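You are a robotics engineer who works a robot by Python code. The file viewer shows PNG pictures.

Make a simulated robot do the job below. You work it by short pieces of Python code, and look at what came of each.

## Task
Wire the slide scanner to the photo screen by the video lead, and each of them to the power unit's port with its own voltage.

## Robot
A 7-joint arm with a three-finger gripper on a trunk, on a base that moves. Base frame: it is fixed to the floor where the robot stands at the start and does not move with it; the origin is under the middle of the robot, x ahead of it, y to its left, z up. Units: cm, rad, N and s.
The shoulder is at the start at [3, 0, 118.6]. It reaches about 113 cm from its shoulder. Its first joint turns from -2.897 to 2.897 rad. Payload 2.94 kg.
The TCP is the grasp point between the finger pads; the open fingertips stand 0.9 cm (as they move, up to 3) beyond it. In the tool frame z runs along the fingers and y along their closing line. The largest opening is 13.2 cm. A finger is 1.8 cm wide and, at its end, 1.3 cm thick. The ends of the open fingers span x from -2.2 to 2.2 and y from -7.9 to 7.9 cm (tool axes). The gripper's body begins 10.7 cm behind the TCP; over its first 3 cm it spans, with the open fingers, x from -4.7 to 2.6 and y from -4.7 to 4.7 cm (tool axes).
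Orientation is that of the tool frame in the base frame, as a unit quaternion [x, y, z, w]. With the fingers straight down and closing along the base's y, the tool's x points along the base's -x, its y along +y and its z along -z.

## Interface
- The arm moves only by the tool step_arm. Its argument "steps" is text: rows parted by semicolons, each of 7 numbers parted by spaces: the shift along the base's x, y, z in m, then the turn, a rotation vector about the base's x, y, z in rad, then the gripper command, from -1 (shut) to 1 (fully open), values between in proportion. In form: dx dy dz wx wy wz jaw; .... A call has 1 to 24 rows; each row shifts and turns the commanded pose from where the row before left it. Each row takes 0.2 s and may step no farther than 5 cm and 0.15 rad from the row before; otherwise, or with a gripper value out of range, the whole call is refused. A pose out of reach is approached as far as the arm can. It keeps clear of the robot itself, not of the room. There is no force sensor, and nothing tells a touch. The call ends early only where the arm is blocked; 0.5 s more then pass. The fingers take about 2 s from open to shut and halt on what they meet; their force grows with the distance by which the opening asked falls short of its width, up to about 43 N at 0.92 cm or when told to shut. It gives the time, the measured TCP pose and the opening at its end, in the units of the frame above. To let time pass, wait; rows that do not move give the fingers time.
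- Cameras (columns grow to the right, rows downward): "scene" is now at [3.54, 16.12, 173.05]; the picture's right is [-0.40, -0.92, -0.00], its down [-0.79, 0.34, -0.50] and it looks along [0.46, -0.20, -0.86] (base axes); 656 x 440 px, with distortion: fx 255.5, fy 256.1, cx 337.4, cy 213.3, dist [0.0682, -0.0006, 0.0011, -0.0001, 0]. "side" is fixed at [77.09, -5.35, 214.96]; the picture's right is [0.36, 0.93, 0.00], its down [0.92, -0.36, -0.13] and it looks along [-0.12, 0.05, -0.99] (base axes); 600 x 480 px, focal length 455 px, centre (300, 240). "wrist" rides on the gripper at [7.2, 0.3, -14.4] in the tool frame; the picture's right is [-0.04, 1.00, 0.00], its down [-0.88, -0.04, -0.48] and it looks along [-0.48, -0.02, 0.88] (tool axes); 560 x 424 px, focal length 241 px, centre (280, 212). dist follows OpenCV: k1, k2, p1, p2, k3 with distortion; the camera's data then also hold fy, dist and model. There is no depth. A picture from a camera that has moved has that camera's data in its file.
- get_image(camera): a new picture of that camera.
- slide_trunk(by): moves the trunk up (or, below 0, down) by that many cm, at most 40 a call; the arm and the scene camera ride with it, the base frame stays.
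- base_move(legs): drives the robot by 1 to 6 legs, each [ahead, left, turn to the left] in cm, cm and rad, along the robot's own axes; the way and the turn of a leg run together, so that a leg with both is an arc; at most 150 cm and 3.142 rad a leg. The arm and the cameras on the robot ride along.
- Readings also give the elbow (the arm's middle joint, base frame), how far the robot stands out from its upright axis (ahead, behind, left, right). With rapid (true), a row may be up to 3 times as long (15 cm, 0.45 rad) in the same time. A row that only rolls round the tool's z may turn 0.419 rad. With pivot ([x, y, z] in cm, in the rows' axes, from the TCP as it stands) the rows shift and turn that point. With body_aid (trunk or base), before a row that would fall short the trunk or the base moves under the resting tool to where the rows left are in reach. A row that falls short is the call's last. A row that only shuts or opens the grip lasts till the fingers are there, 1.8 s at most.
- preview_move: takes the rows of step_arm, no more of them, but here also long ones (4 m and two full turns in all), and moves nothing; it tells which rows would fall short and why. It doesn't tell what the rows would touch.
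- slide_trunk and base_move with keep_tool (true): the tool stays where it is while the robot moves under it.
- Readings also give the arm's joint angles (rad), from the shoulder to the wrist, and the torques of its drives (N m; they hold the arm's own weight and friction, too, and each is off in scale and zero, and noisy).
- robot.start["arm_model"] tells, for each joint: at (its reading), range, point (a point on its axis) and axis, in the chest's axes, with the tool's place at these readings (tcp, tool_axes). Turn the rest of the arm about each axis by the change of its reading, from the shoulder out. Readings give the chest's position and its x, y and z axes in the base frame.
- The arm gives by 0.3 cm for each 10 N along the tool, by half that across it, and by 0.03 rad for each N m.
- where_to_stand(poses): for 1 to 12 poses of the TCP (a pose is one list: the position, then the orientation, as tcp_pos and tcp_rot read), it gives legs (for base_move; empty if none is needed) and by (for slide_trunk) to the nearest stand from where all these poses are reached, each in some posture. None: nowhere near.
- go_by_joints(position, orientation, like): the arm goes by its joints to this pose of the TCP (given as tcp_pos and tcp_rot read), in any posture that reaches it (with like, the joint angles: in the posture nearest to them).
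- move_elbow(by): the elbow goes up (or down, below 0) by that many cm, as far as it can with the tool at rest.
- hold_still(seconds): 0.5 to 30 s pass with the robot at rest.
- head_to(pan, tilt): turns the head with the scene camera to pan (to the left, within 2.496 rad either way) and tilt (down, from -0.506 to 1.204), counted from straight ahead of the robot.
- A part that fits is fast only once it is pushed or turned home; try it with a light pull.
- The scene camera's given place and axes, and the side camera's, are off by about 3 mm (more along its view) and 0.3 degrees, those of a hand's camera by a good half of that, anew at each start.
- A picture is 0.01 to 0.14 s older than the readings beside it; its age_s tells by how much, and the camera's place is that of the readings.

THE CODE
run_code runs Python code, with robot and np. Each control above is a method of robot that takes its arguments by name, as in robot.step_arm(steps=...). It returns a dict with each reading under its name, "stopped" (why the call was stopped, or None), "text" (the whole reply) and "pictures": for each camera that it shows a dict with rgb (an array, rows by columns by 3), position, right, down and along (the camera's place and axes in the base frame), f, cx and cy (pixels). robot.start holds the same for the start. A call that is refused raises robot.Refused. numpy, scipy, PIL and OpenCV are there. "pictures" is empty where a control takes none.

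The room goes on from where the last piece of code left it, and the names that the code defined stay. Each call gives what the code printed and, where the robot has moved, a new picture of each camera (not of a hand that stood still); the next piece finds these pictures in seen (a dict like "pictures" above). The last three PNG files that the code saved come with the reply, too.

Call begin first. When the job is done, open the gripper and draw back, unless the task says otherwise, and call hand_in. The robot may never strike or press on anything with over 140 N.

Request:
begin()

```text
The code runs in /workdir/runs/start0.
clock: 0.0
tcp_pos: [30.48, -37.75, 117.72]
tcp_rot: [0.001, 1.0, 0.001, -0.001]
gripper_width: 13.22
joint angles: [0.942, -0.061, 0.323, 1.826, 0.0, 1.054, -0.942]
joint torques: [-0.67, -17.0, -16.59, -13.6, 0.14, 0.09, -0.05]
elbow: [7.83, -6.81, 161.43]
trunk travel left (down, up): [-25.0, 29.0]
robot x, y, heading: [-0.06, -0.05, 0.004]
stands out: [36.8, 27.0, 27.1, 46.5]
chest position: [0.24, -0.1, 118.48]
chest axes: [[1.0, 0.0, -0.0022], [0.0, 1.0, 0.0013], [0.0022, -0.0013, 1.0]]
head pan, tilt: [-0.407, 1.04]
at 0 s; pictures: scene, wrist, side
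```

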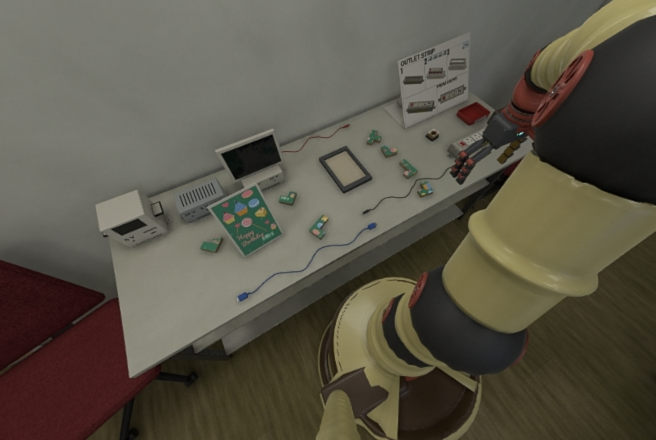

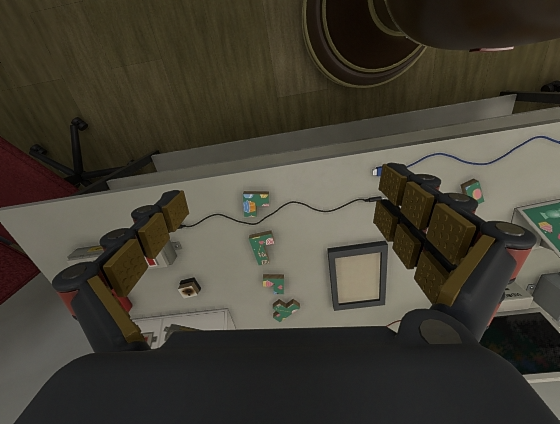

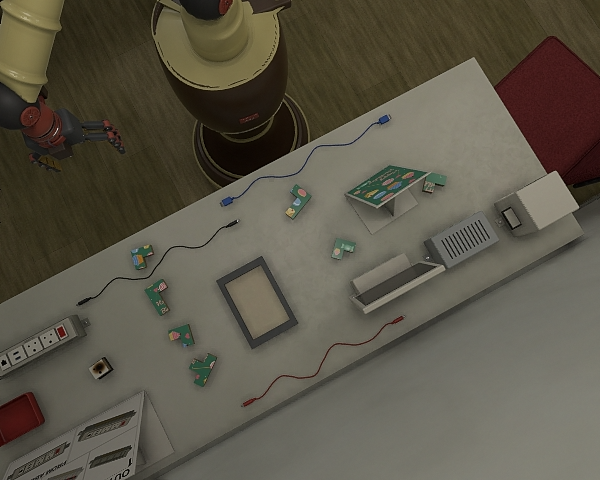

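```python
from PIL import Image
import cv2, json
print({k:v for k,v in robot.start.items() if k not in('pictures',)})
for k,p in robot.start['pictures'].items():
    print(k,{a:b for a,b in p.items() if a!='rgb'})
def crop(p,box,s,name):
    im=Image.fromarray(p['rgb'] if isinstance(p,dict) else p).crop(box)
    im=im.resize((int(im.width*s),int(im.height*s)),Image.BICUBIC); im.save(name)
P=robot.start['pictures']
crop(P['scene'],(80,100,400,320),4,'a.png')
crop(P['side'],(300,90,600,350),4,'b.png')
```

```text
{'stopped': None, 'text': 'clock: 0.0\ntcp_pos: [30.48, -37.75, 117.72]\ntcp_rot: [0.001, 1.0, 0.001, -0.001]\ngripper_width: 13.22\njoint angles: [0.942, -0.061, 0.323, 1.826, 0.0, 1.054, -0.942]\njoint torques: [-0.67, -17.0, -16.59, -13.6, 0.14, 0.09, -0.05]\nelbow: [7.83, -6.81, 161.43]\ntrunk travel left (down, up): [-25.0, 29.0]\nrobot x, y, heading: [-0.06, -0.05, 0.004]\nstands out: [36.8, 27.0, 27.1, 46.5]\nchest position: [0.24, -0.1, 118.48]\nchest axes: [[1.0, 0.0, -0.0022], [0.0, 1.0, 0.0013], [0.0022, -0.0013, 1.0]]\nhead pan, tilt: [-0.407, 1.04]', 'clock': 0.0, 'tcp_pos': [30.48, -37.75, 117.72], 'tcp_rot': [0.001, 1.0, 0.001, -0.001], 'gripper_width': 13.22, 'joint angles': [0.942, -0.061, 0.323, 1.826, 0.0, 1.054, -0.942], 'joint torques': [-0.67, -17.0, -16.59, -13.6, 0.14, 0.09, -0.05], 'elbow': [7.83, -6.81, 161.43], 'trunk travel left (down, up)': [-25.0, 29.0], 'robot x, y, heading': [-0.06, -0.05, 0.004], 'stands out': [36.8, 27.0, 27.1, 46.5], 'chest position': [0.24, -0.1, 118.48], 'chest axes': [[1.0, 0.0, -0.0022], [0.0, 1.0, 0.0013], [0.0022, -0.0013, 1.0]], 'head pan, tilt': [-0.407, 1.04], 'arm_model': {'at': [0.9423, -0.06196, 0.32358, 1.82527, 0.0007, 1.05366, -0.94265], 'range': [[-2.86234, 2.86234], [-1.46608, 2.05949], [-0.45379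, 1.65806], [0.03491, 2.56563], [-2.86234, 2.86234], [-2.00713, 2.00713], [-3.00197, 3.00197]], 'point': [[2.78, 0.13, -17.69], [2.74, 0.16, 0.11], [1.88, 1.31, 22.43], [7.6, -6.59, 42.97], [15.56, -17.55, 40.1], [29.95, -37.32, 26.31], [29.97, -37.33, 19.31]], 'axis': [[0.0022, -0.0013, -1.0], [0.809, 0.5879, 0.001], [0.809, 0.5879, 0.001], [0.809, 0.5879, 0.001], [0.5124, -0.7043, -0.4914], [0.8092, 0.5876, 0.0016], [0.0033, -0.0018, -1.0]], 'slides': [False, False, False, False, False, False, False], 'tcp': [30.03, -37.37, -0.49], 'tool_axes': [[-1.0, 0.0, -0.0033], [0.0, 1.0, -0.0018], [0.0033, -0.0018, -1.0]]}}
scene {'position': array([  3.54,  16.12, 173.05]), 'right': array([-3.951e-01, -9.186e-01, -4.000e-04]), 'down': array([-0.7931,  0.3413, -0.5044]), 'along': array([ 0.4635, -0.199 , -0.8634]), 'f': 255.5, 'cx': 337.4, 'cy': 213.3, 'fy': 256.1, 'dist': array([ 0.0682, -0.0006,  0.0011, -0.0001,  0.    ]), 'model': 'radial', 'age_s': 0.11}
wrist {'position': array([ 23.4 , -37.32, 132.09]), 'right': array([4.140e-02, 9.992e-01, 2.000e-04]), 'down': array([ 0.8791, -0.0365,  0.4752]), 'along': array([ 0.4748, -0.0195, -0.8798]), 'f': 241.1, 'cx': 280.0, 'cy': 212.0, 'age_s': 0.1}
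side {'position': array([ 77.09,  -5.35, 214.96]), 'right': array([0.3649, 0.9311, 0.    ]), 'down': array([ 0.9237, -0.362 , -0.1257]), 'along': array([-0.117 ,  0.0459, -0.9921]), 'f': 455.2, 'cx': 300.0, 'cy': 240.0, 'age_s': 0.117}
at 0 s; pictures: a.png, b.png
```

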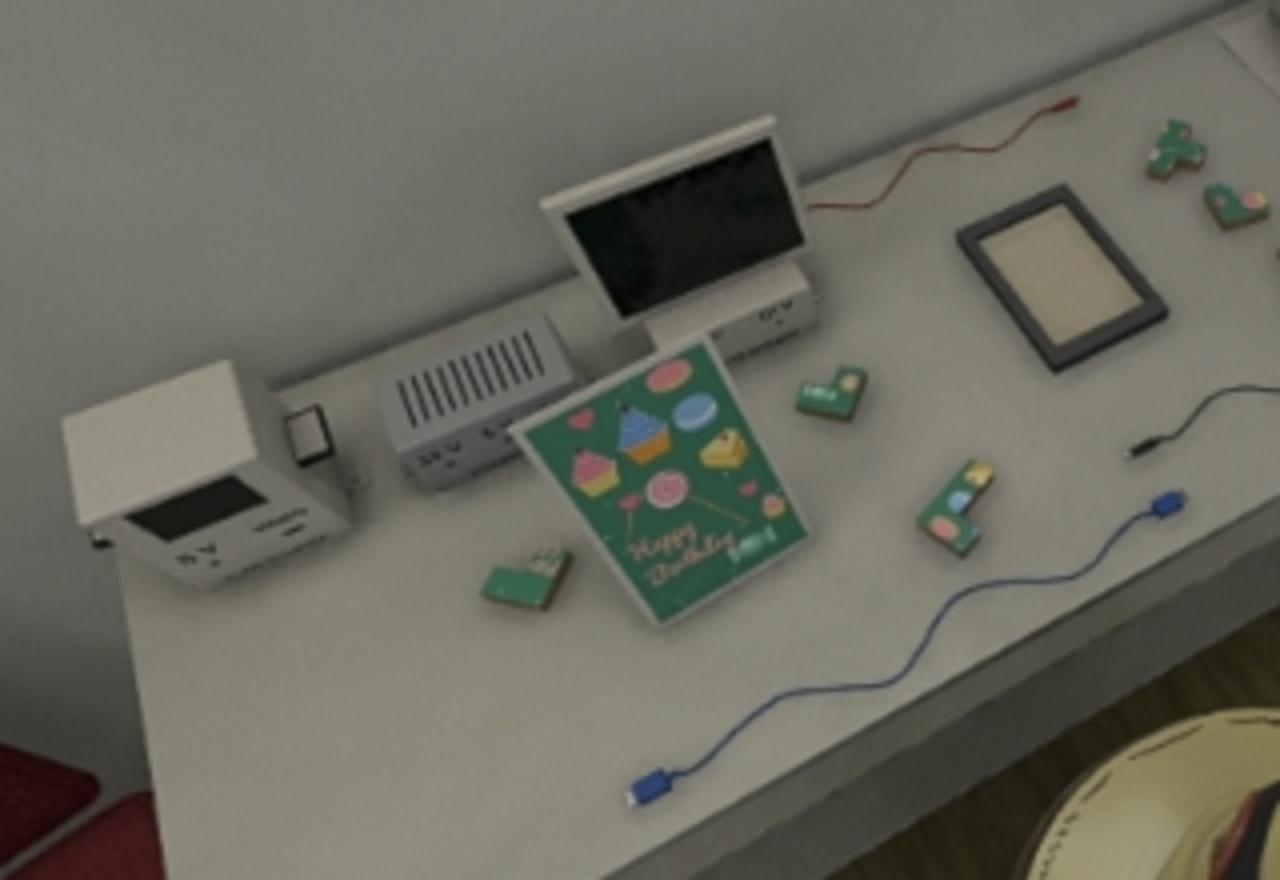

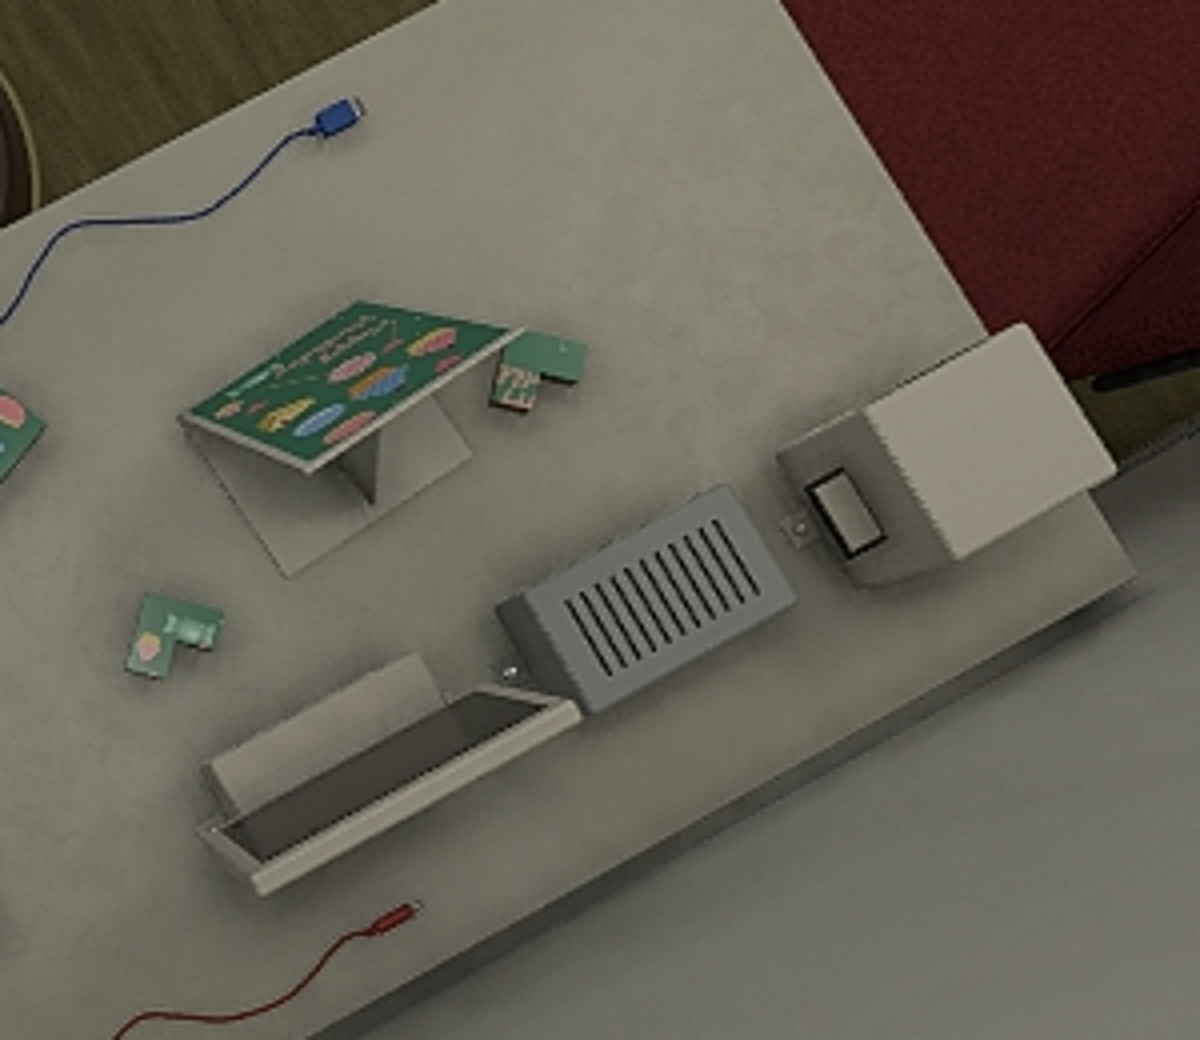

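```python
from scipy.spatial.transform import Rotation as Rot
def ray(p,u,v):
    fy=p.get('fy',p['f'])
    if 'dist' in p and p['dist'] is not None:
        K=np.array([[p['f'],0,p['cx']],[0,fy,p['cy']],[0,0,1.]])
        x,y=cv2.undistortPoints(np.array([[[u,v]]],float),K,np.array(p['dist'],float))[0,0]
    else:
        x,y=(u-p['cx'])/p['f'],(v-p['cy'])/fy
    d=np.array(p['along'])+x*np.array(p['right'])+y*np.array(p['down'])
    return np.array(p['position'],float),d/np.linalg.norm(d)
def onz(p,u,v,z):
    o,d=ray(p,u,v); return o+d*(z-o[2])/d[2]
def onplane(p,u,v,pt,n):
    o,d=ray(p,u,v); return o+d*np.dot(np.array(pt)-o,n)/np.dot(d,n)
def proj(p,X):
    X=np.array(X,float)-p['position']
    z=X@p['along']; x=X@p['right']/z; y=X@p['down']/z
    if 'dist' in p and p['dist'] is not None:
        k1,k2,p1,p2,k3=p['dist']; r2=x*x+y*y; f=1+k1*r2+k2*r2*r2+k3*r2**3
        x,y=x*f+2*p1*x*y+p2*(r2+2*x*x), y*f+p1*(r2+2*y*y)+2*p2*x*y
    return np.array([p['cx']+p['f']*x,p['cy']+p.get('fy',p['f'])*y]).T
def tri(obs):
    A=np.zeros((3,3));b=np.zeros(3)
    for p,u,v in obs:
        o,d=ray(p,u,v);M=np.eye(3)-np.outer(d,d);A+=M;b+=M@o
    X=np.linalg.solve(A,b)
    return X.round(2),[ (proj(p,X)-[u,v]).round(1).tolist() for p,u,v in obs]
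S=P['scene'];D=P['side']
def a(u,v):return (S,80+u/4-.5,100+v/4-.5)
def b(u,v):return (D,300+u/4-.5,90+v/4-.5)
for n,o in dict(blueL=[a(650,787),b(338,117)],blueR=[a(1167,504),(D,227,201)],black1=[a(1145,447),(D,233,223)],tablecorner=[(S,130,377),(D,474,57)],
  cardTL=[a(507,430),b(527,328)],cardTR=[a(706,334),b(308,472)],cardBR=[a(814,540),b(180,417)],cardBL=[a(662,628),b(358,300)],
  scanTFL=[a(82,524),b(1022,323)],scanTFR=[a(258,456),b(865,408)],scanTBR=[a(230,361),b(958,560)],scanBFR=[a(352,528),b(777,457)],
  puTFL=[a(398,455),b(727,484)],puTBL=[a(376,376),b(797,598)],puTBR=[a(545,314),b(590,713)],
  scrTL=[a(543,204),b(582,712)],scrTR=[a(773,118),b(260,893)],baseTFR=[a(810,287),b(207,765)],baseTFL=[a(660,350),b(415,653)],red2=[a(1066,104),(D,248,403)]).items():
    print(n,*tri(o))
print(onz(D,398,320,75))
```

```text
blueL [35.68 38.51 80.74] [[-0.4, 0.1], [-0.4, 0.1]]
blueR [ 42.3  -15.33  81.04] [[-0.3, 0.0], [-0.3, -0.0]]
black1 [ 49.18 -16.11  81.13] [[-0.6, 0.1], [-0.8, -0.0]]
tablecorner [26.86 73.24 79.23] [[-1.3, 0.5], [-0.8, 0.5]]
cardTL [ 59.73  37.16 102.94] [[0.2, -0.0], [0.2, -0.1]]
cardTR [ 63.2   20.66 102.71] [[-0.2, -0.0], [-0.2, 0.1]]
cardBR [52.99 18.57 80.2 ] [[0.0, -0.0], [0.1, -0.0]]
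cardBL [49.61 34.36 80.76] [[-0.2, 0.0], [-0.2, 0.1]]
scanTFL [70.4  71.68 94.57] [[-0.2, 0.0], [-0.2, 0.1]]
scanTFR [71.87 59.13 94.66] [[-0.5, 0.0], [-0.5, 0.2]]
scanTBR [83.58 60.78 94.4 ] [[-0.2, -0.0], [-0.2, 0.1]]
scanBFR [72.25 59.32 80.19] [[0.1, -0.0], [0.1, -0.0]]
puTFL [73.01 51.42 87.82] [[-0.3, 0.0], [-0.3, 0.1]]
puTBL [82.2  51.97 88.93] [[-0.8, 0.0], [-0.9, 0.3]]
puTBR [84.34 35.85 88.15] [[0.1, -0.0], [0.2, -0.0]]
scrTL [ 83.25  30.48 102.75] [[-0.5, -0.0], [-0.6, 0.2]]
scrTR [ 86.23   8.   102.62] [[0.1, -0.0], [0.2, -0.0]]
baseTFR [77.98  9.81 87.34] [[0.3, -0.0], [0.4, -0.1]]
baseTFL [76.02 26.34 87.33] [[0.1, -0.0], [0.1, -0.0]]
red2 [ 99.3  -29.88  81.1 ] [[0.0, -0.0], [0.0, 0.0]]
[94.18794536 19.8678702  75.        ]
at 0 s; pictures: none, as the robot has not moved
```

```python
st=dict(robot.start); JAW=1.0
def upd(r):
    global st
    st=dict(st); st.update({k:v for k,v in r.items() if k!='pictures'}); 
    if r.get('stopped'): print('STOPPED:',r['stopped'])
    return r
def pos(): return np.array(st['tcp_pos'],float)
def rot(): return Rot.from_quat(st['tcp_rot'])
R0=Rot.from_quat([0,1,0,0])
def ori(yaw=0,pitch=0,roll=0):
    # yaw deg about z; pitch>0: fingers point forward (along the heading); roll about heading axis
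    return Rot.from_euler('z',yaw,degrees=True)*Rot.from_euler('x',roll,degrees=True)*Rot.from_euler('y',-pitch,degrees=True)*R0
def rows_to(p0,r0,p1,r1,step=4.0,astep=0.12,jaw=None):
    jaw=JAW if jaw is None else jaw
    d=np.array(p1,float)-p0; w=(r1*r0.inv()).as_rotvec()
    n=int(max(1,np.ceil(np.linalg.norm(d)/step),np.ceil(np.linalg.norm(w)/astep)))
    return [list(d/n/100)+list(w/n)+[jaw] for i in range(n)]
def fmt(rows): return '; '.join(' '.join('%.6f'%x for x in r) for r in rows)
def run(rows,**kw):
    r=None
    for i in range(0,len(rows),24):
        r=upd(robot.step_arm(steps=fmt(rows[i:i+24]),**kw))
        if r.get('stopped'): break
    return r
def go(p=None,r=None,step=4.0,astep=0.12,**kw):
    p=pos() if p is None else np.array(p,float); r=rot() if r is None else r
    res=run(rows_to(pos(),rot(),p,r,step,astep),**kw)
    e=pos()-p; ea=np.degrees((rot()*r.inv()).as_rotvec())
    print('at',pos(),'err',e.round(2),ea.round(1),'w',st['gripper_width'])
    return res
def prev(wps):
    p0,r0=pos(),rot(); rows=[]
    for p,r in wps:
        rows+=rows_to(p0,r0,p,r,400,7); p0,r0=np.array(p,float),r
    print(robot.preview_move(steps=fmt(rows))['text'])
def img(c='wrist'):
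    return robot.get_image(camera=c)['pictures'][c]
prev([([42,-16,95],ori(7))])
r=go([42,-16,105],ori(7))
print(r['text'], r['pictures'].keys())
r=go([47,-16,92],ori(7))
```

```text
every row is in reach
at [ 42.09 -15.72 105.1 ] err [0.09 0.28 0.1 ] [-0.1 -0.2 -0. ] w 13.22
clock: 2.0
tcp_pos: [42.09, -15.72, 105.1]
tcp_rot: [-0.061, 0.998, -0.001, 0.002]
gripper_width: 13.22
joint angles: [0.387, -0.082, 0.485, 2.002, 0.0, 0.73, -0.51]
joint torques: [-0.69, -15.27, -16.55, -12.25, 0.11, -0.2, -0.12]
elbow: [13.19, -4.03, 159.9]
joints allow a turn about the tool's z of: [3.491, -2.443]
trunk travel left (down, up): [-25.0, 29.0]
robot x, y, heading: [-0.06, -0.05, 0.004]
stands out: [48.2, 27.0, 27.3, 27.0]
chest position: [0.33, 0.02, 118.6]
chest axes: [[1.0, 0.0, -0.0027], [0.0, 1.0, 0.0002], [0.0027, -0.0002, 1.0]]
head pan, tilt: [-0.407, 1.04] dict_keys([])
at [ 46.86 -16.13  92.19] err [-0.14 -0.13  0.19] [-0.1  0.2 -0.1] w 13.22
at 4 s; pictures: scene, wrist, side
```

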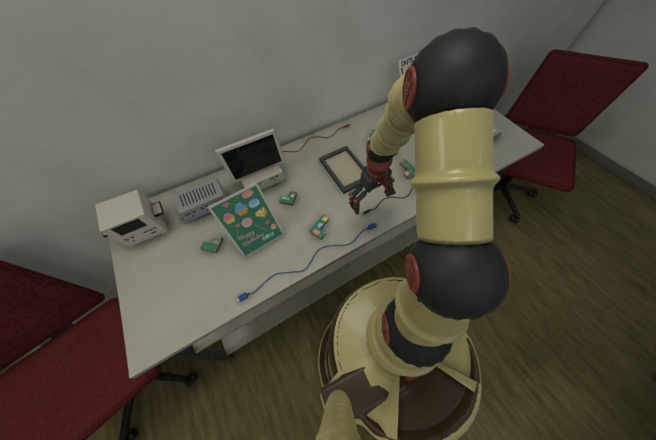

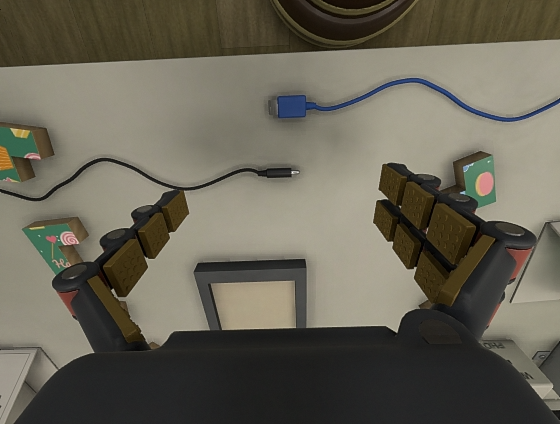

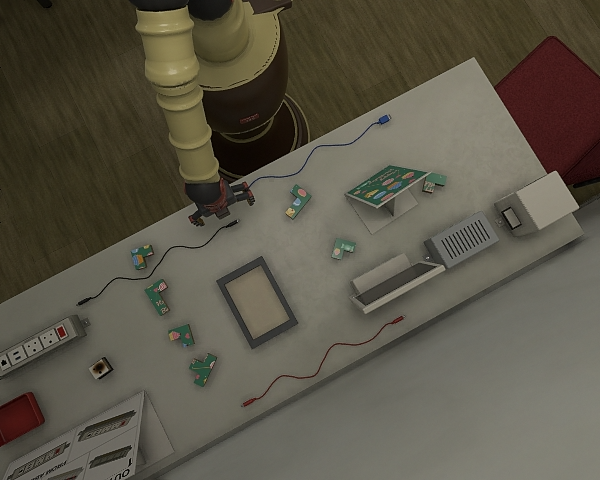

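```python
W1=seen['wrist']
go([46,-16,84.5],ori(7))
W2=img()
crop(W2,(200,60,380,260),5,'a.png')
crop(W1,(240,80,340,200),8,'b.png')
```

```text
at [ 45.96 -16.01  84.27] err [-0.04 -0.01 -0.23] [0.3 0.  0.5] w 13.22
at 5 s; pictures: scene, wrist, side, a.png, b.png
```

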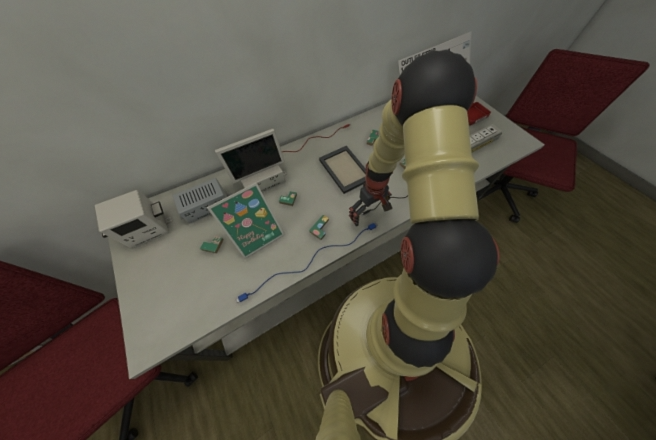

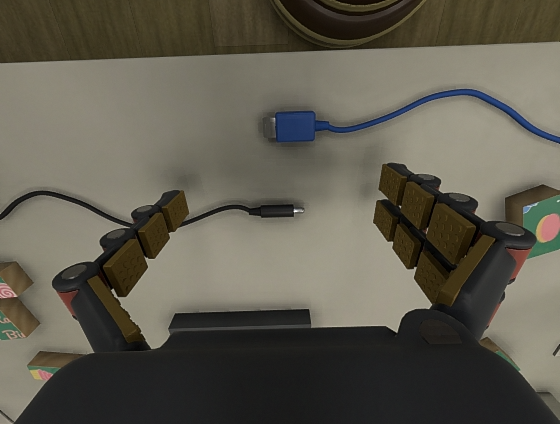

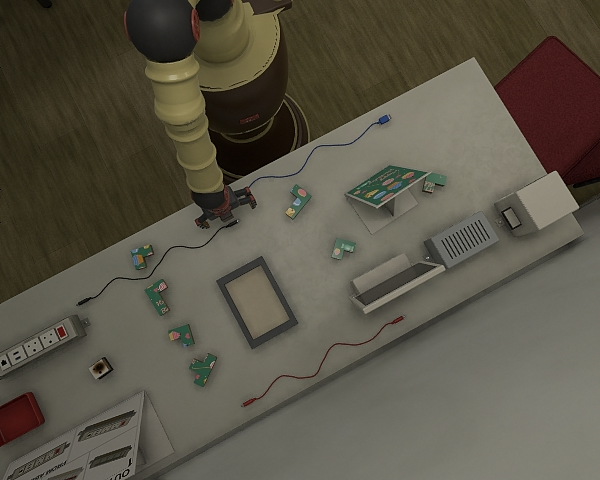

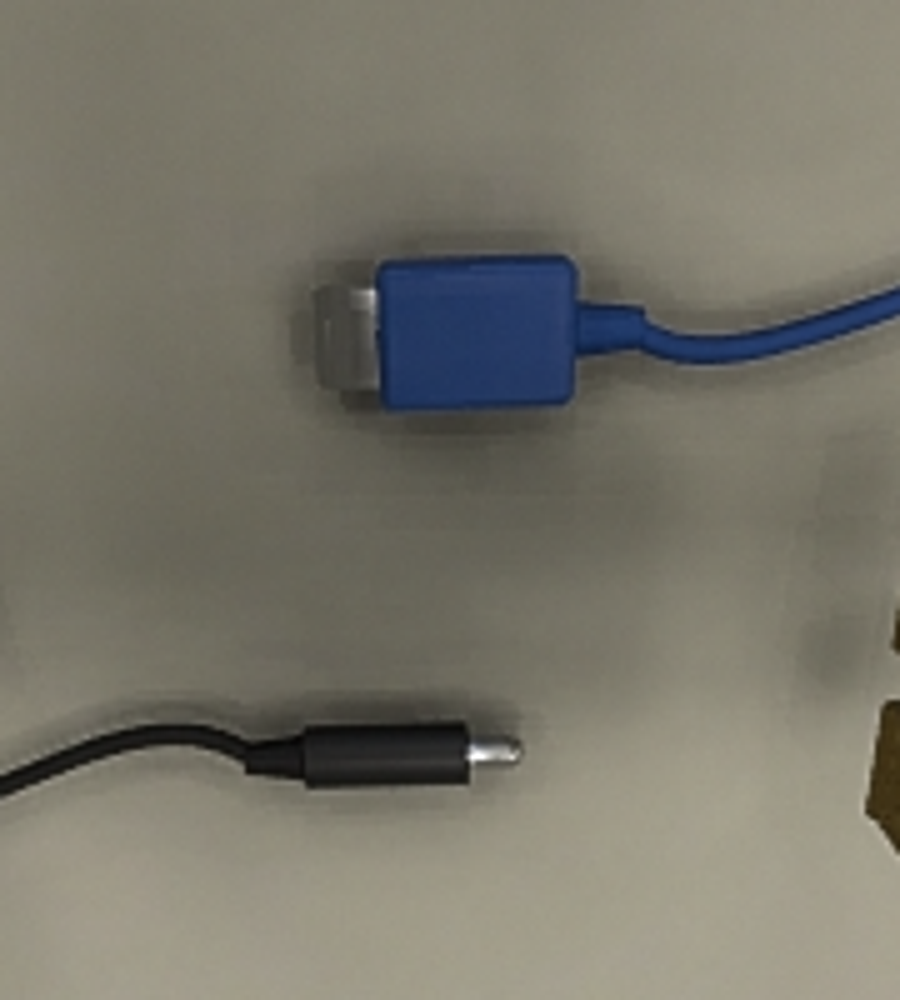

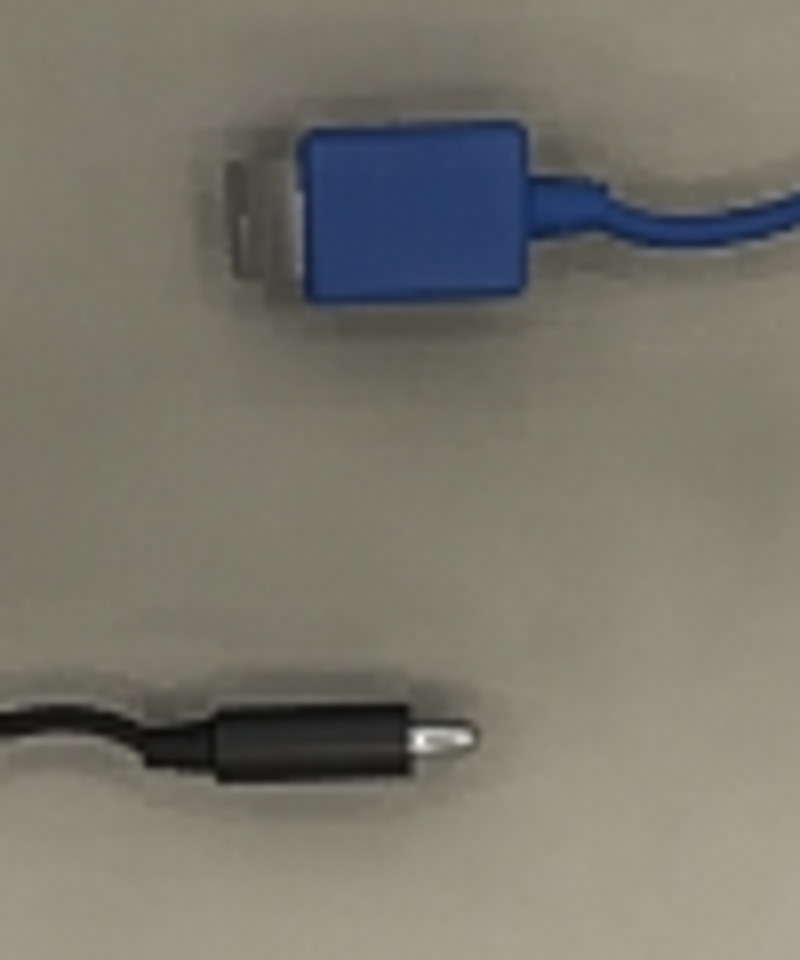

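```python
def cp(p,box,s):
    return lambda u,v:(p,box[0]+u/s-.5,box[1]+v/s-.5)
A=cp(W2,(200,60),5);B=cp(W1,(240,80),8)
for n,o in dict(hd_c1=[A(380,265),B(302,132)],hd_c2=[A(575,260),B(526,123)],hd_c3=[A(573,404),B(526,295)],hd_c4=[A(384,408),B(306,303)],
   pin=[A(524,749),B(480,736)],bf=[A(468,753),B(410,739)],br=[A(304,757),B(217,745)],sr=[A(247,758),B(146,748)]).items():
    print(n,*tri(o), onz(*o[0],81.0).round(2))
print(onz(*A(316,338),80.7),onz(*A(643,327),80.7),onz(*A(350,288),80.7),onz(*A(350,390),80.7))
print(onz(*A(380,723),80.6),onz(*A(380,786),80.6),onz(*A(490,734),80.6),onz(*A(490,765),80.6))
print('edge',onz(W2,5,62.5,80.1),onz(W2,555,42,80.1),onz(W1,5,66,80.1),onz(W1,555,40.5,80.1))
print(robot.where_to_stand(poses=[[94,19,81]+list(ori(7).as_quat())]))
print(robot.where_to_stand(poses=[[99,-30,81]+list(ori(7).as_quat())]))
```

```text
hd_c1 [ 40.83 -16.71  79.74] [[-0.6, -0.0], [0.4, -0.0]] [ 40.69 -16.66  81.  ]
hd_c2 [ 40.46 -14.02  80.72] [[-0.5, 0.4], [0.3, -0.3]] [ 40.41 -14.04  81.  ]
hd_c3 [ 42.39 -13.76  80.67] [[-0.6, 0.3], [0.4, -0.2]] [ 42.3  -13.77  81.  ]
hd_c4 [ 42.8  -16.5   80.03] [[-0.7, 0.0], [0.5, -0.0]] [ 42.59 -16.46  81.  ]
pin [ 48.39 -13.61  80.06] [[-0.4, 0.1], [0.3, -0.1]] [ 47.9  -13.72  81.  ]
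bf [ 48.45 -14.6   80.25] [[-0.6, 0.1], [0.4, -0.1]] [ 48.05 -14.64  81.  ]
br [ 48.8  -17.38  80.16] [[-0.1, 0.0], [0.1, 0.0]] [ 48.34 -17.33  81.  ]
sr [ 48.97 -18.39  80.02] [[-0.3, -0.0], [0.2, 0.0]] [ 48.44 -18.27  81.  ]
[ 41.76206318 -17.49368302  80.7       ] [ 41.22134376 -12.89816773  80.7       ] [ 41.05826761 -17.05726167  80.7       ] [ 42.4376138 -16.9668882  80.7      ]
[ 47.81333041 -16.11680646  80.6       ] [ 49.01680447 -16.02363753  80.6       ] [ 47.86642175 -14.26323866  80.6       ] [ 48.45417397 -14.19195585  80.6       ]
edge [ 39.28001651 -34.37975034  80.1       ] [35.12448097  0.70332479 80.1       ] [ 40.26786827 -42.51344017  80.1       ] [34.37845959  7.88936597 80.1       ]
{'stopped': None, 'text': 'legs: None\nby: None', 'legs': None, 'by': None, 'pictures': {}}
{'stopped': None, 'text': 'legs: [[15.0, -22.5, 0.0]]\nby: 0.0', 'legs': [[15.0, -22.5, 0.0]], 'by': 0.0, 'pictures': {}}
at 5 s; pictures: scene, wrist, side
```

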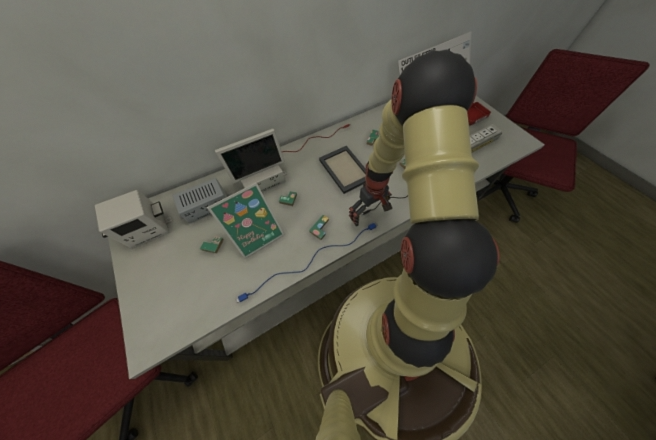

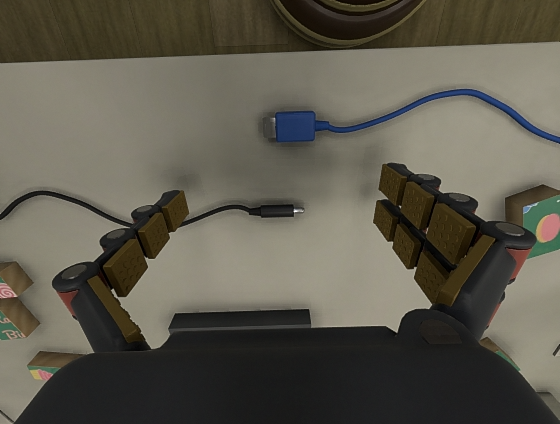

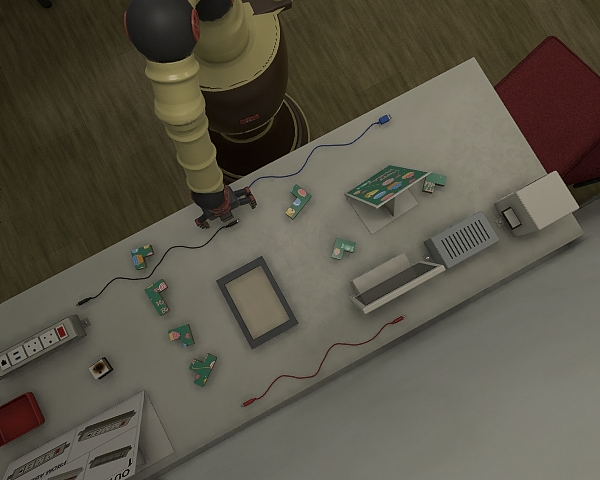

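```python
prev([([43,-17,92],ori(7)),([42,-17,90],ori(97,0)),([42,-16,85],ori(97,45))])
go([43,-17,92],ori(7)); go([42,-17,90],ori(97,0))
W3=img()
go([42,-15,85],ori(97,45))
W4=img()
c=proj(W4,[41.7,-16.5,80.3]);print(c)
crop(W4,(int(c[0])-50,int(c[1])-40,int(c[0])+50,int(c[1])+40),10,'a.png')
```

```text
every row is in reach
at [ 43.22 -16.93  92.14] err [0.22 0.07 0.14] [-0.3 -0.2 -0.1] w 13.22
at [ 41.74 -17.11  90.04] err [-0.26 -0.11  0.04] [0.2 0.3 0.1] w 13.22
at [ 42.09 -15.    84.91] err [ 0.09  0.   -0.09] [-0.2 -0.3 -0.2] w 13.22
[285.70910826 131.28408169]
at 12 s; pictures: scene, wrist, side, a.png
```

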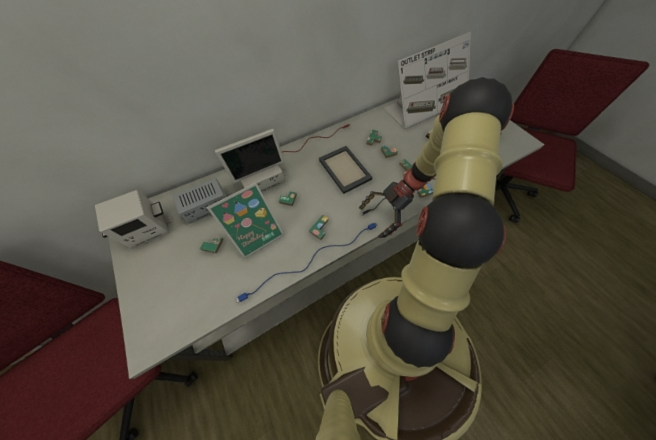

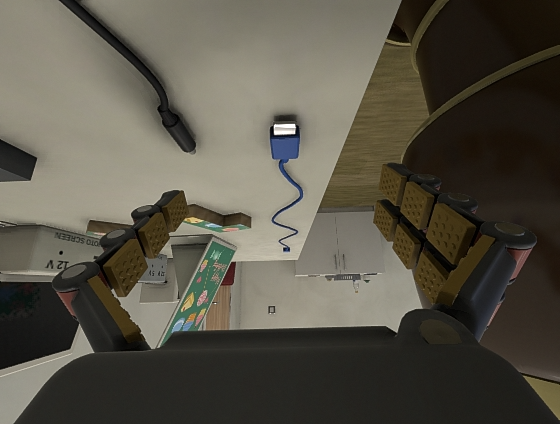

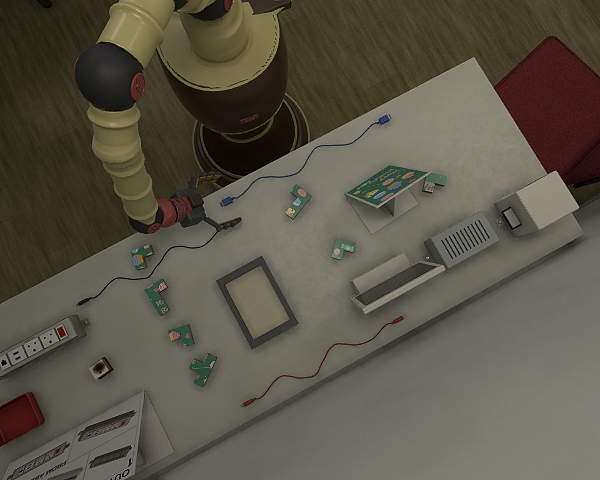

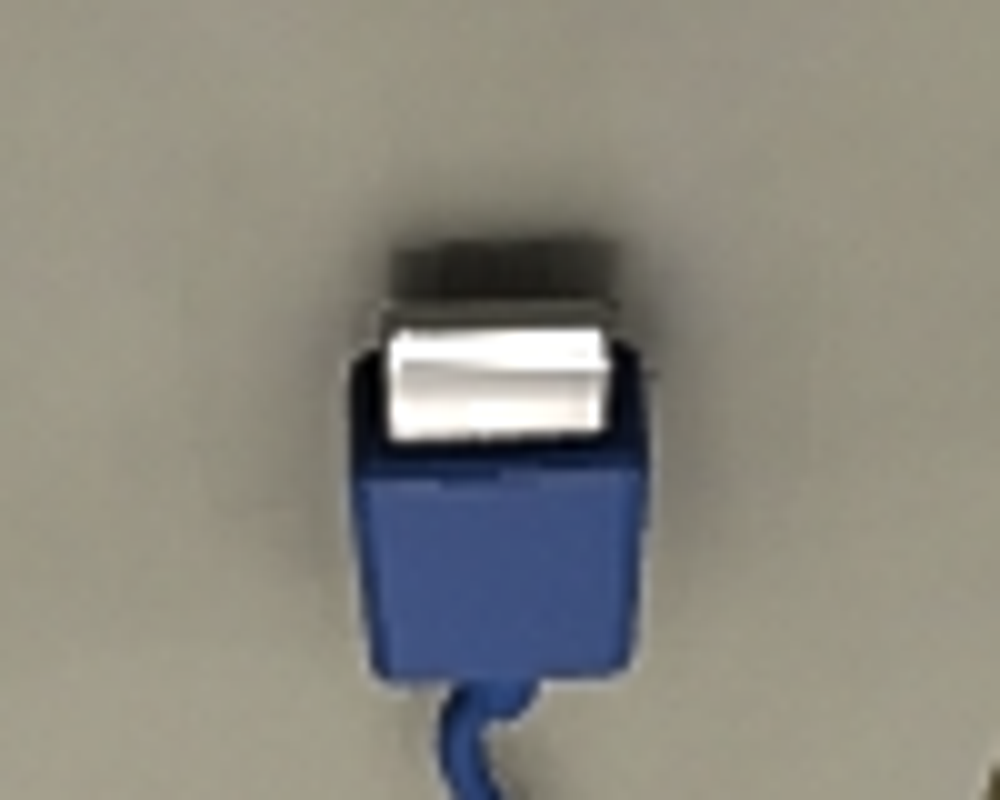

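```python
C=cp(W4,(235,91),10)
for n,o in dict(topfront=[A(382,335),C(500,472)],toprear=[A(575,333),C(500,680)],tip=[A(317,338),C(498,318)],pin=[A(524,749),(W4,192,151)],sr=[A(247,758),(W4,164,108)]).items():
    print(n,*tri(o))
go([40,-15,100],ori(97,20)); go([36,-5,115],ori(7,0))
r=upd(robot.base_move(legs=[[-4,36,0],[0,0,0.113]]))
print(r['text'])
upd(robot.head_to(pan=0.0,tilt=0.9));
```

```text
topfront [ 41.72 -16.54  80.8 ] [[0.2, 1.3], [1.3, -0.3]]
toprear [ 41.44 -13.84  80.81] [[0.1, 1.1], [0.9, -0.2]]
tip [ 41.86 -17.49  80.34] [[0.1, 0.6], [0.6, -0.2]]
pin [ 48.42 -13.58  80.18] [[-0.0, 1.1], [1.1, -0.5]]
sr [ 48.83 -18.33  80.32] [[0.0, 0.2], [0.3, -0.1]]
at [ 39.75 -15.04  99.98] err [-0.25 -0.04 -0.02] [ 0.   0.3 -0.3] w 13.22
at [ 36.23  -4.75 114.98] err [ 0.23  0.25 -0.02] [-0.1 -0.1  0.3] w 13.22
clock: 21.1
tcp_pos: [32.56, 36.05, 114.99]
tcp_rot: [-0.12, 0.993, 0.0, 0.002]
gripper_width: 13.22
joint angles: [0.148, -0.342, 0.358, 2.161, -0.002, 0.962, -0.274]
joint torques: [-0.53, -8.81, -13.56, -13.53, 0.16, -0.03, -0.12]
elbow: [-3.93, 36.88, 162.09]
trunk travel left (down, up): [-25.0, 29.0]
robot x, y, heading: [-4.08, 36.58, 0.115]
stands out: [41.7, 27.2, 27.4, 27.0]
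chest position: [-3.81, 36.71, 118.54]
chest axes: [[0.9935, 0.1134, -0.002], [-0.1134, 0.9935, -0.0004], [0.002, 0.0006, 1.0]]
head pan, tilt: [-0.407, 1.04]
at 22 s; pictures: scene, wrist, side
```

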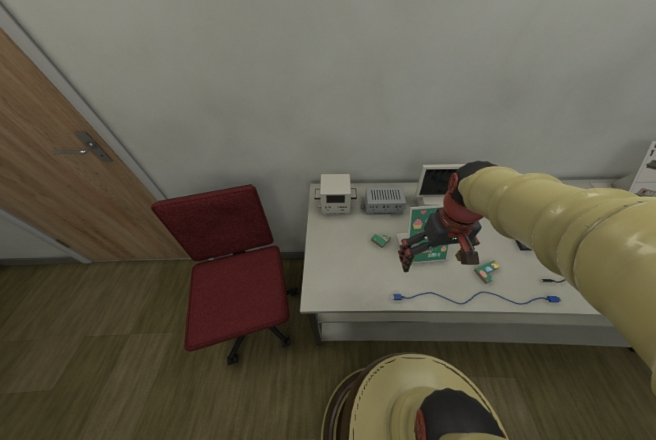

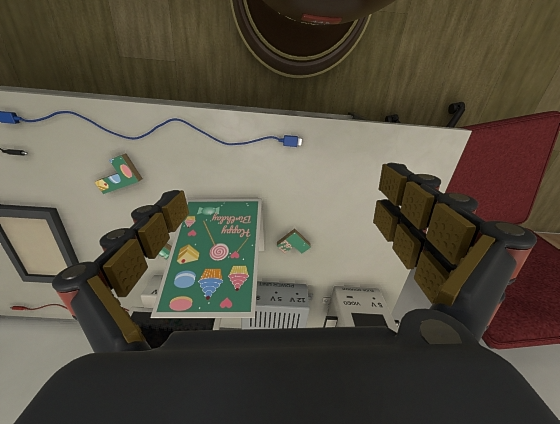

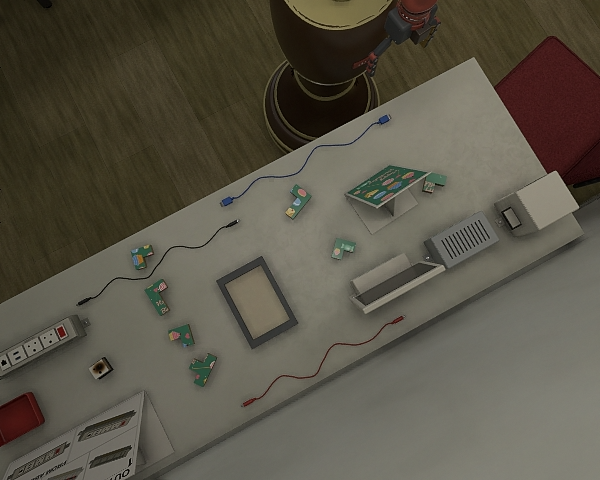

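```python
prev([([45,58,110],ori(6.7,10)),([60,60,90],ori(6.7,35)),([64,64,87],ori(6.7,35))])
go([45,58,110],ori(6.7,10)); go([60,58,88],ori(6.7,35))
V1=img()
go([65,64,85],ori(6.7,35))
V2=img()
def nat(p,box,s,name):
    im=Image.fromarray(p['rgb']).crop(box)
    im=im.resize((int(im.width*s),int(im.height*s)),Image.BICUBIC).rotate(180); im.save(name)
nat(V1,(0,40,560,340),2.5,'a.png');nat(V2,(160,100,420,330),4,'b.png')
```

```text
every row is in reach
at [ 45.17  58.   110.08] err [0.17 0.   0.08] [0.1 0.2 0.1] w 13.22
at [59.85 57.95 87.81] err [-0.15 -0.05 -0.19] [-0.3  0.4 -0.2] w 13.22
at [65.11 63.93 85.06] err [ 0.11 -0.07  0.06] [-0.1 -0.3  0. ] w 13.22
at 29 s; pictures: scene, wrist, side, a.png, b.png
```

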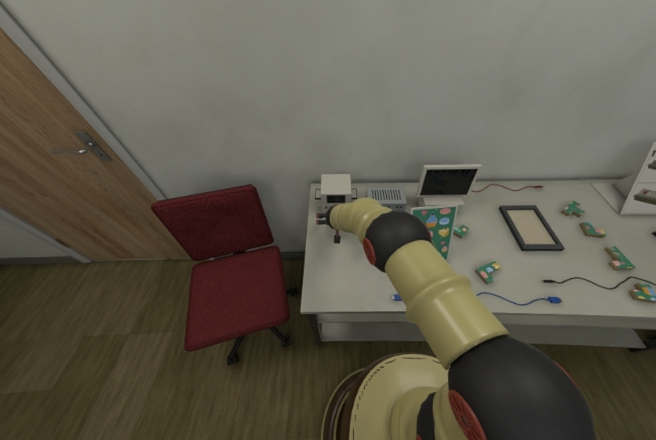

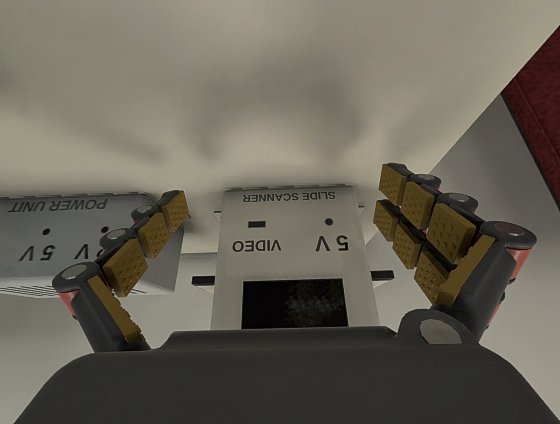

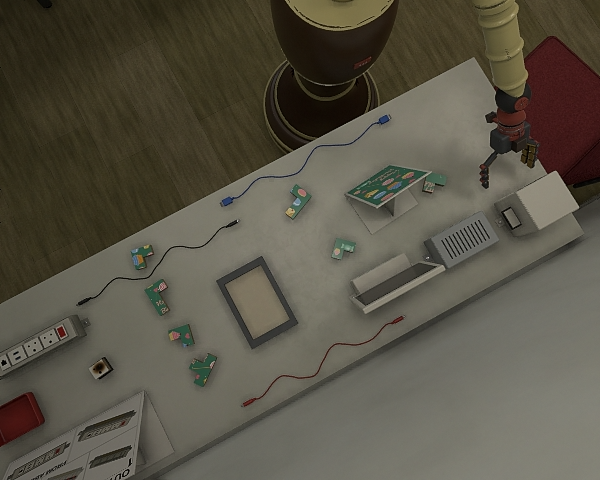

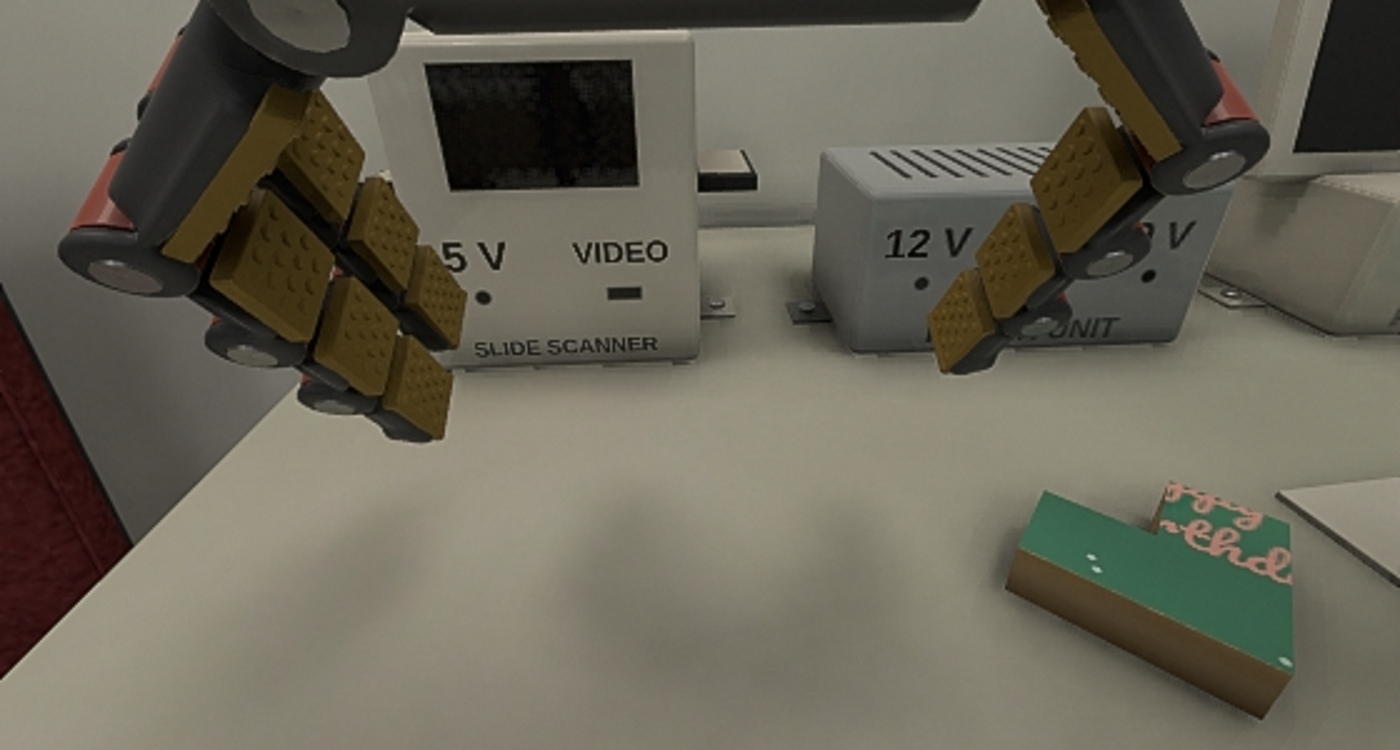

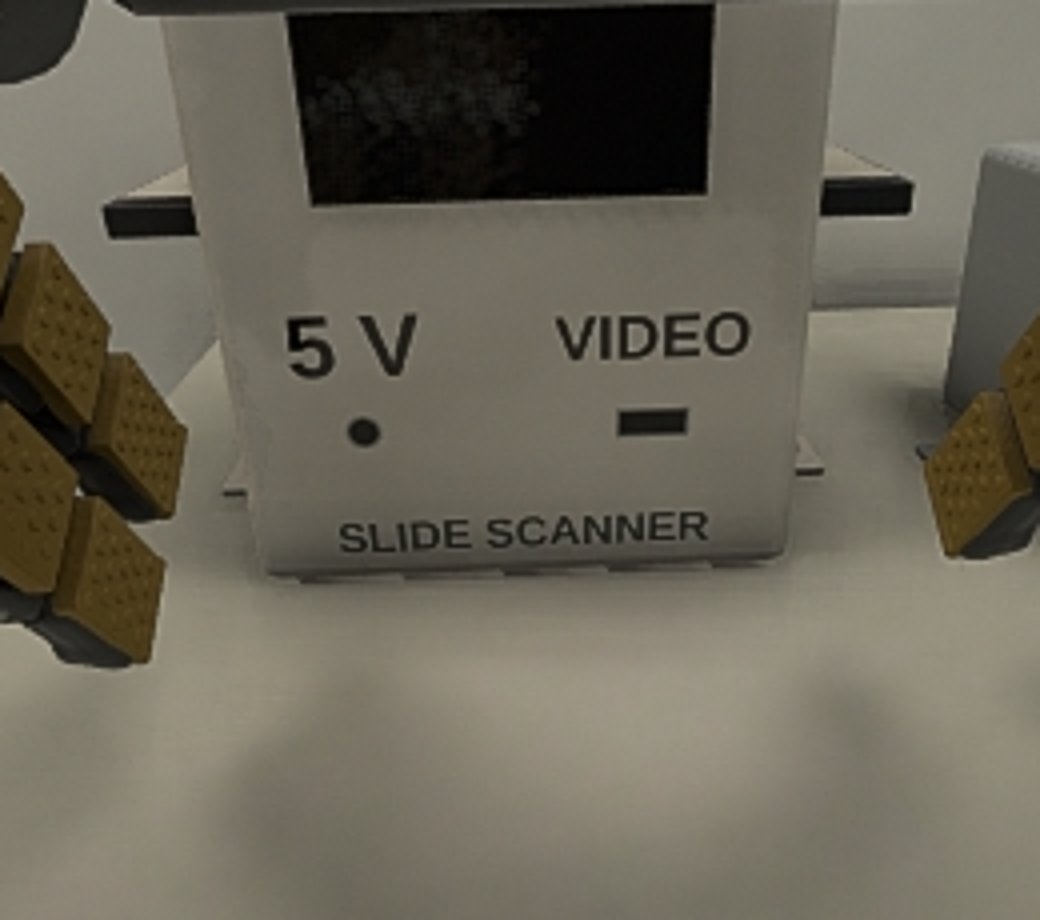

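```python
TH=6.7
cT,sT=np.cos(np.radians(TH)),np.sin(np.radians(TH))
def T(u,v,z): return np.array([u*cT-v*sT,u*sT+v*cT,z])
def U(X): X=np.array(X,float); return np.array([X[...,0]*cT+X[...,1]*sT,-X[...,0]*sT+X[...,1]*cT,X[...,2]]).T.round(2)
def O(yaw=0,pitch=0,roll=0): return ori(TH+yaw,pitch,roll)
views={}
def snap(n):
    p=img(); p['tcp']=pos(); p['R']=rot(); p['q']=list(st['joint angles']); views[n]=p; return p
snap('s0')
go(T(73,57,86),O(0,5)); snap('s1')
go(T(71,52,86),O(25,15)); snap('s2')
go(T(70,58,87),O(-25,15)); snap('s3')
go(T(71,44,86),O(-25,25)); snap('p0')
ims=[Image.fromarray(views[k]['rgb']).rotate(180) for k in['s1','s2','s3','p0']]
def grid(ims,name,nc=2):
    w,h=ims[0].size; nr=(len(ims)+nc-1)//nc
    G=Image.new('RGB',(w*nc,h*nr))
    for i,m in enumerate(ims):G.paste(m,((i%nc)*w,(i//nc)*h))
    G.save(name)
grid(ims,'a.png')
```

```text
at [65.9 65.1 86.1] err [ 0.05 -0.03  0.1 ] [ 0.3  0.2 -0.1] w 13.22
at [64.31 59.97 86.1 ] err [-0.14  0.04  0.1 ] [-0.2 -0.4 -0.3] w 13.22
at [62.86 65.79 87.  ] err [0.1  0.02 0.  ] [ 0.1 -0.  -0. ] w 13.22
at [65.22 52.09 85.93] err [-0.16  0.11 -0.07] [0.2 0.1 0.4] w 13.22
at 36 s; pictures: scene, wrist, side, a.png
```

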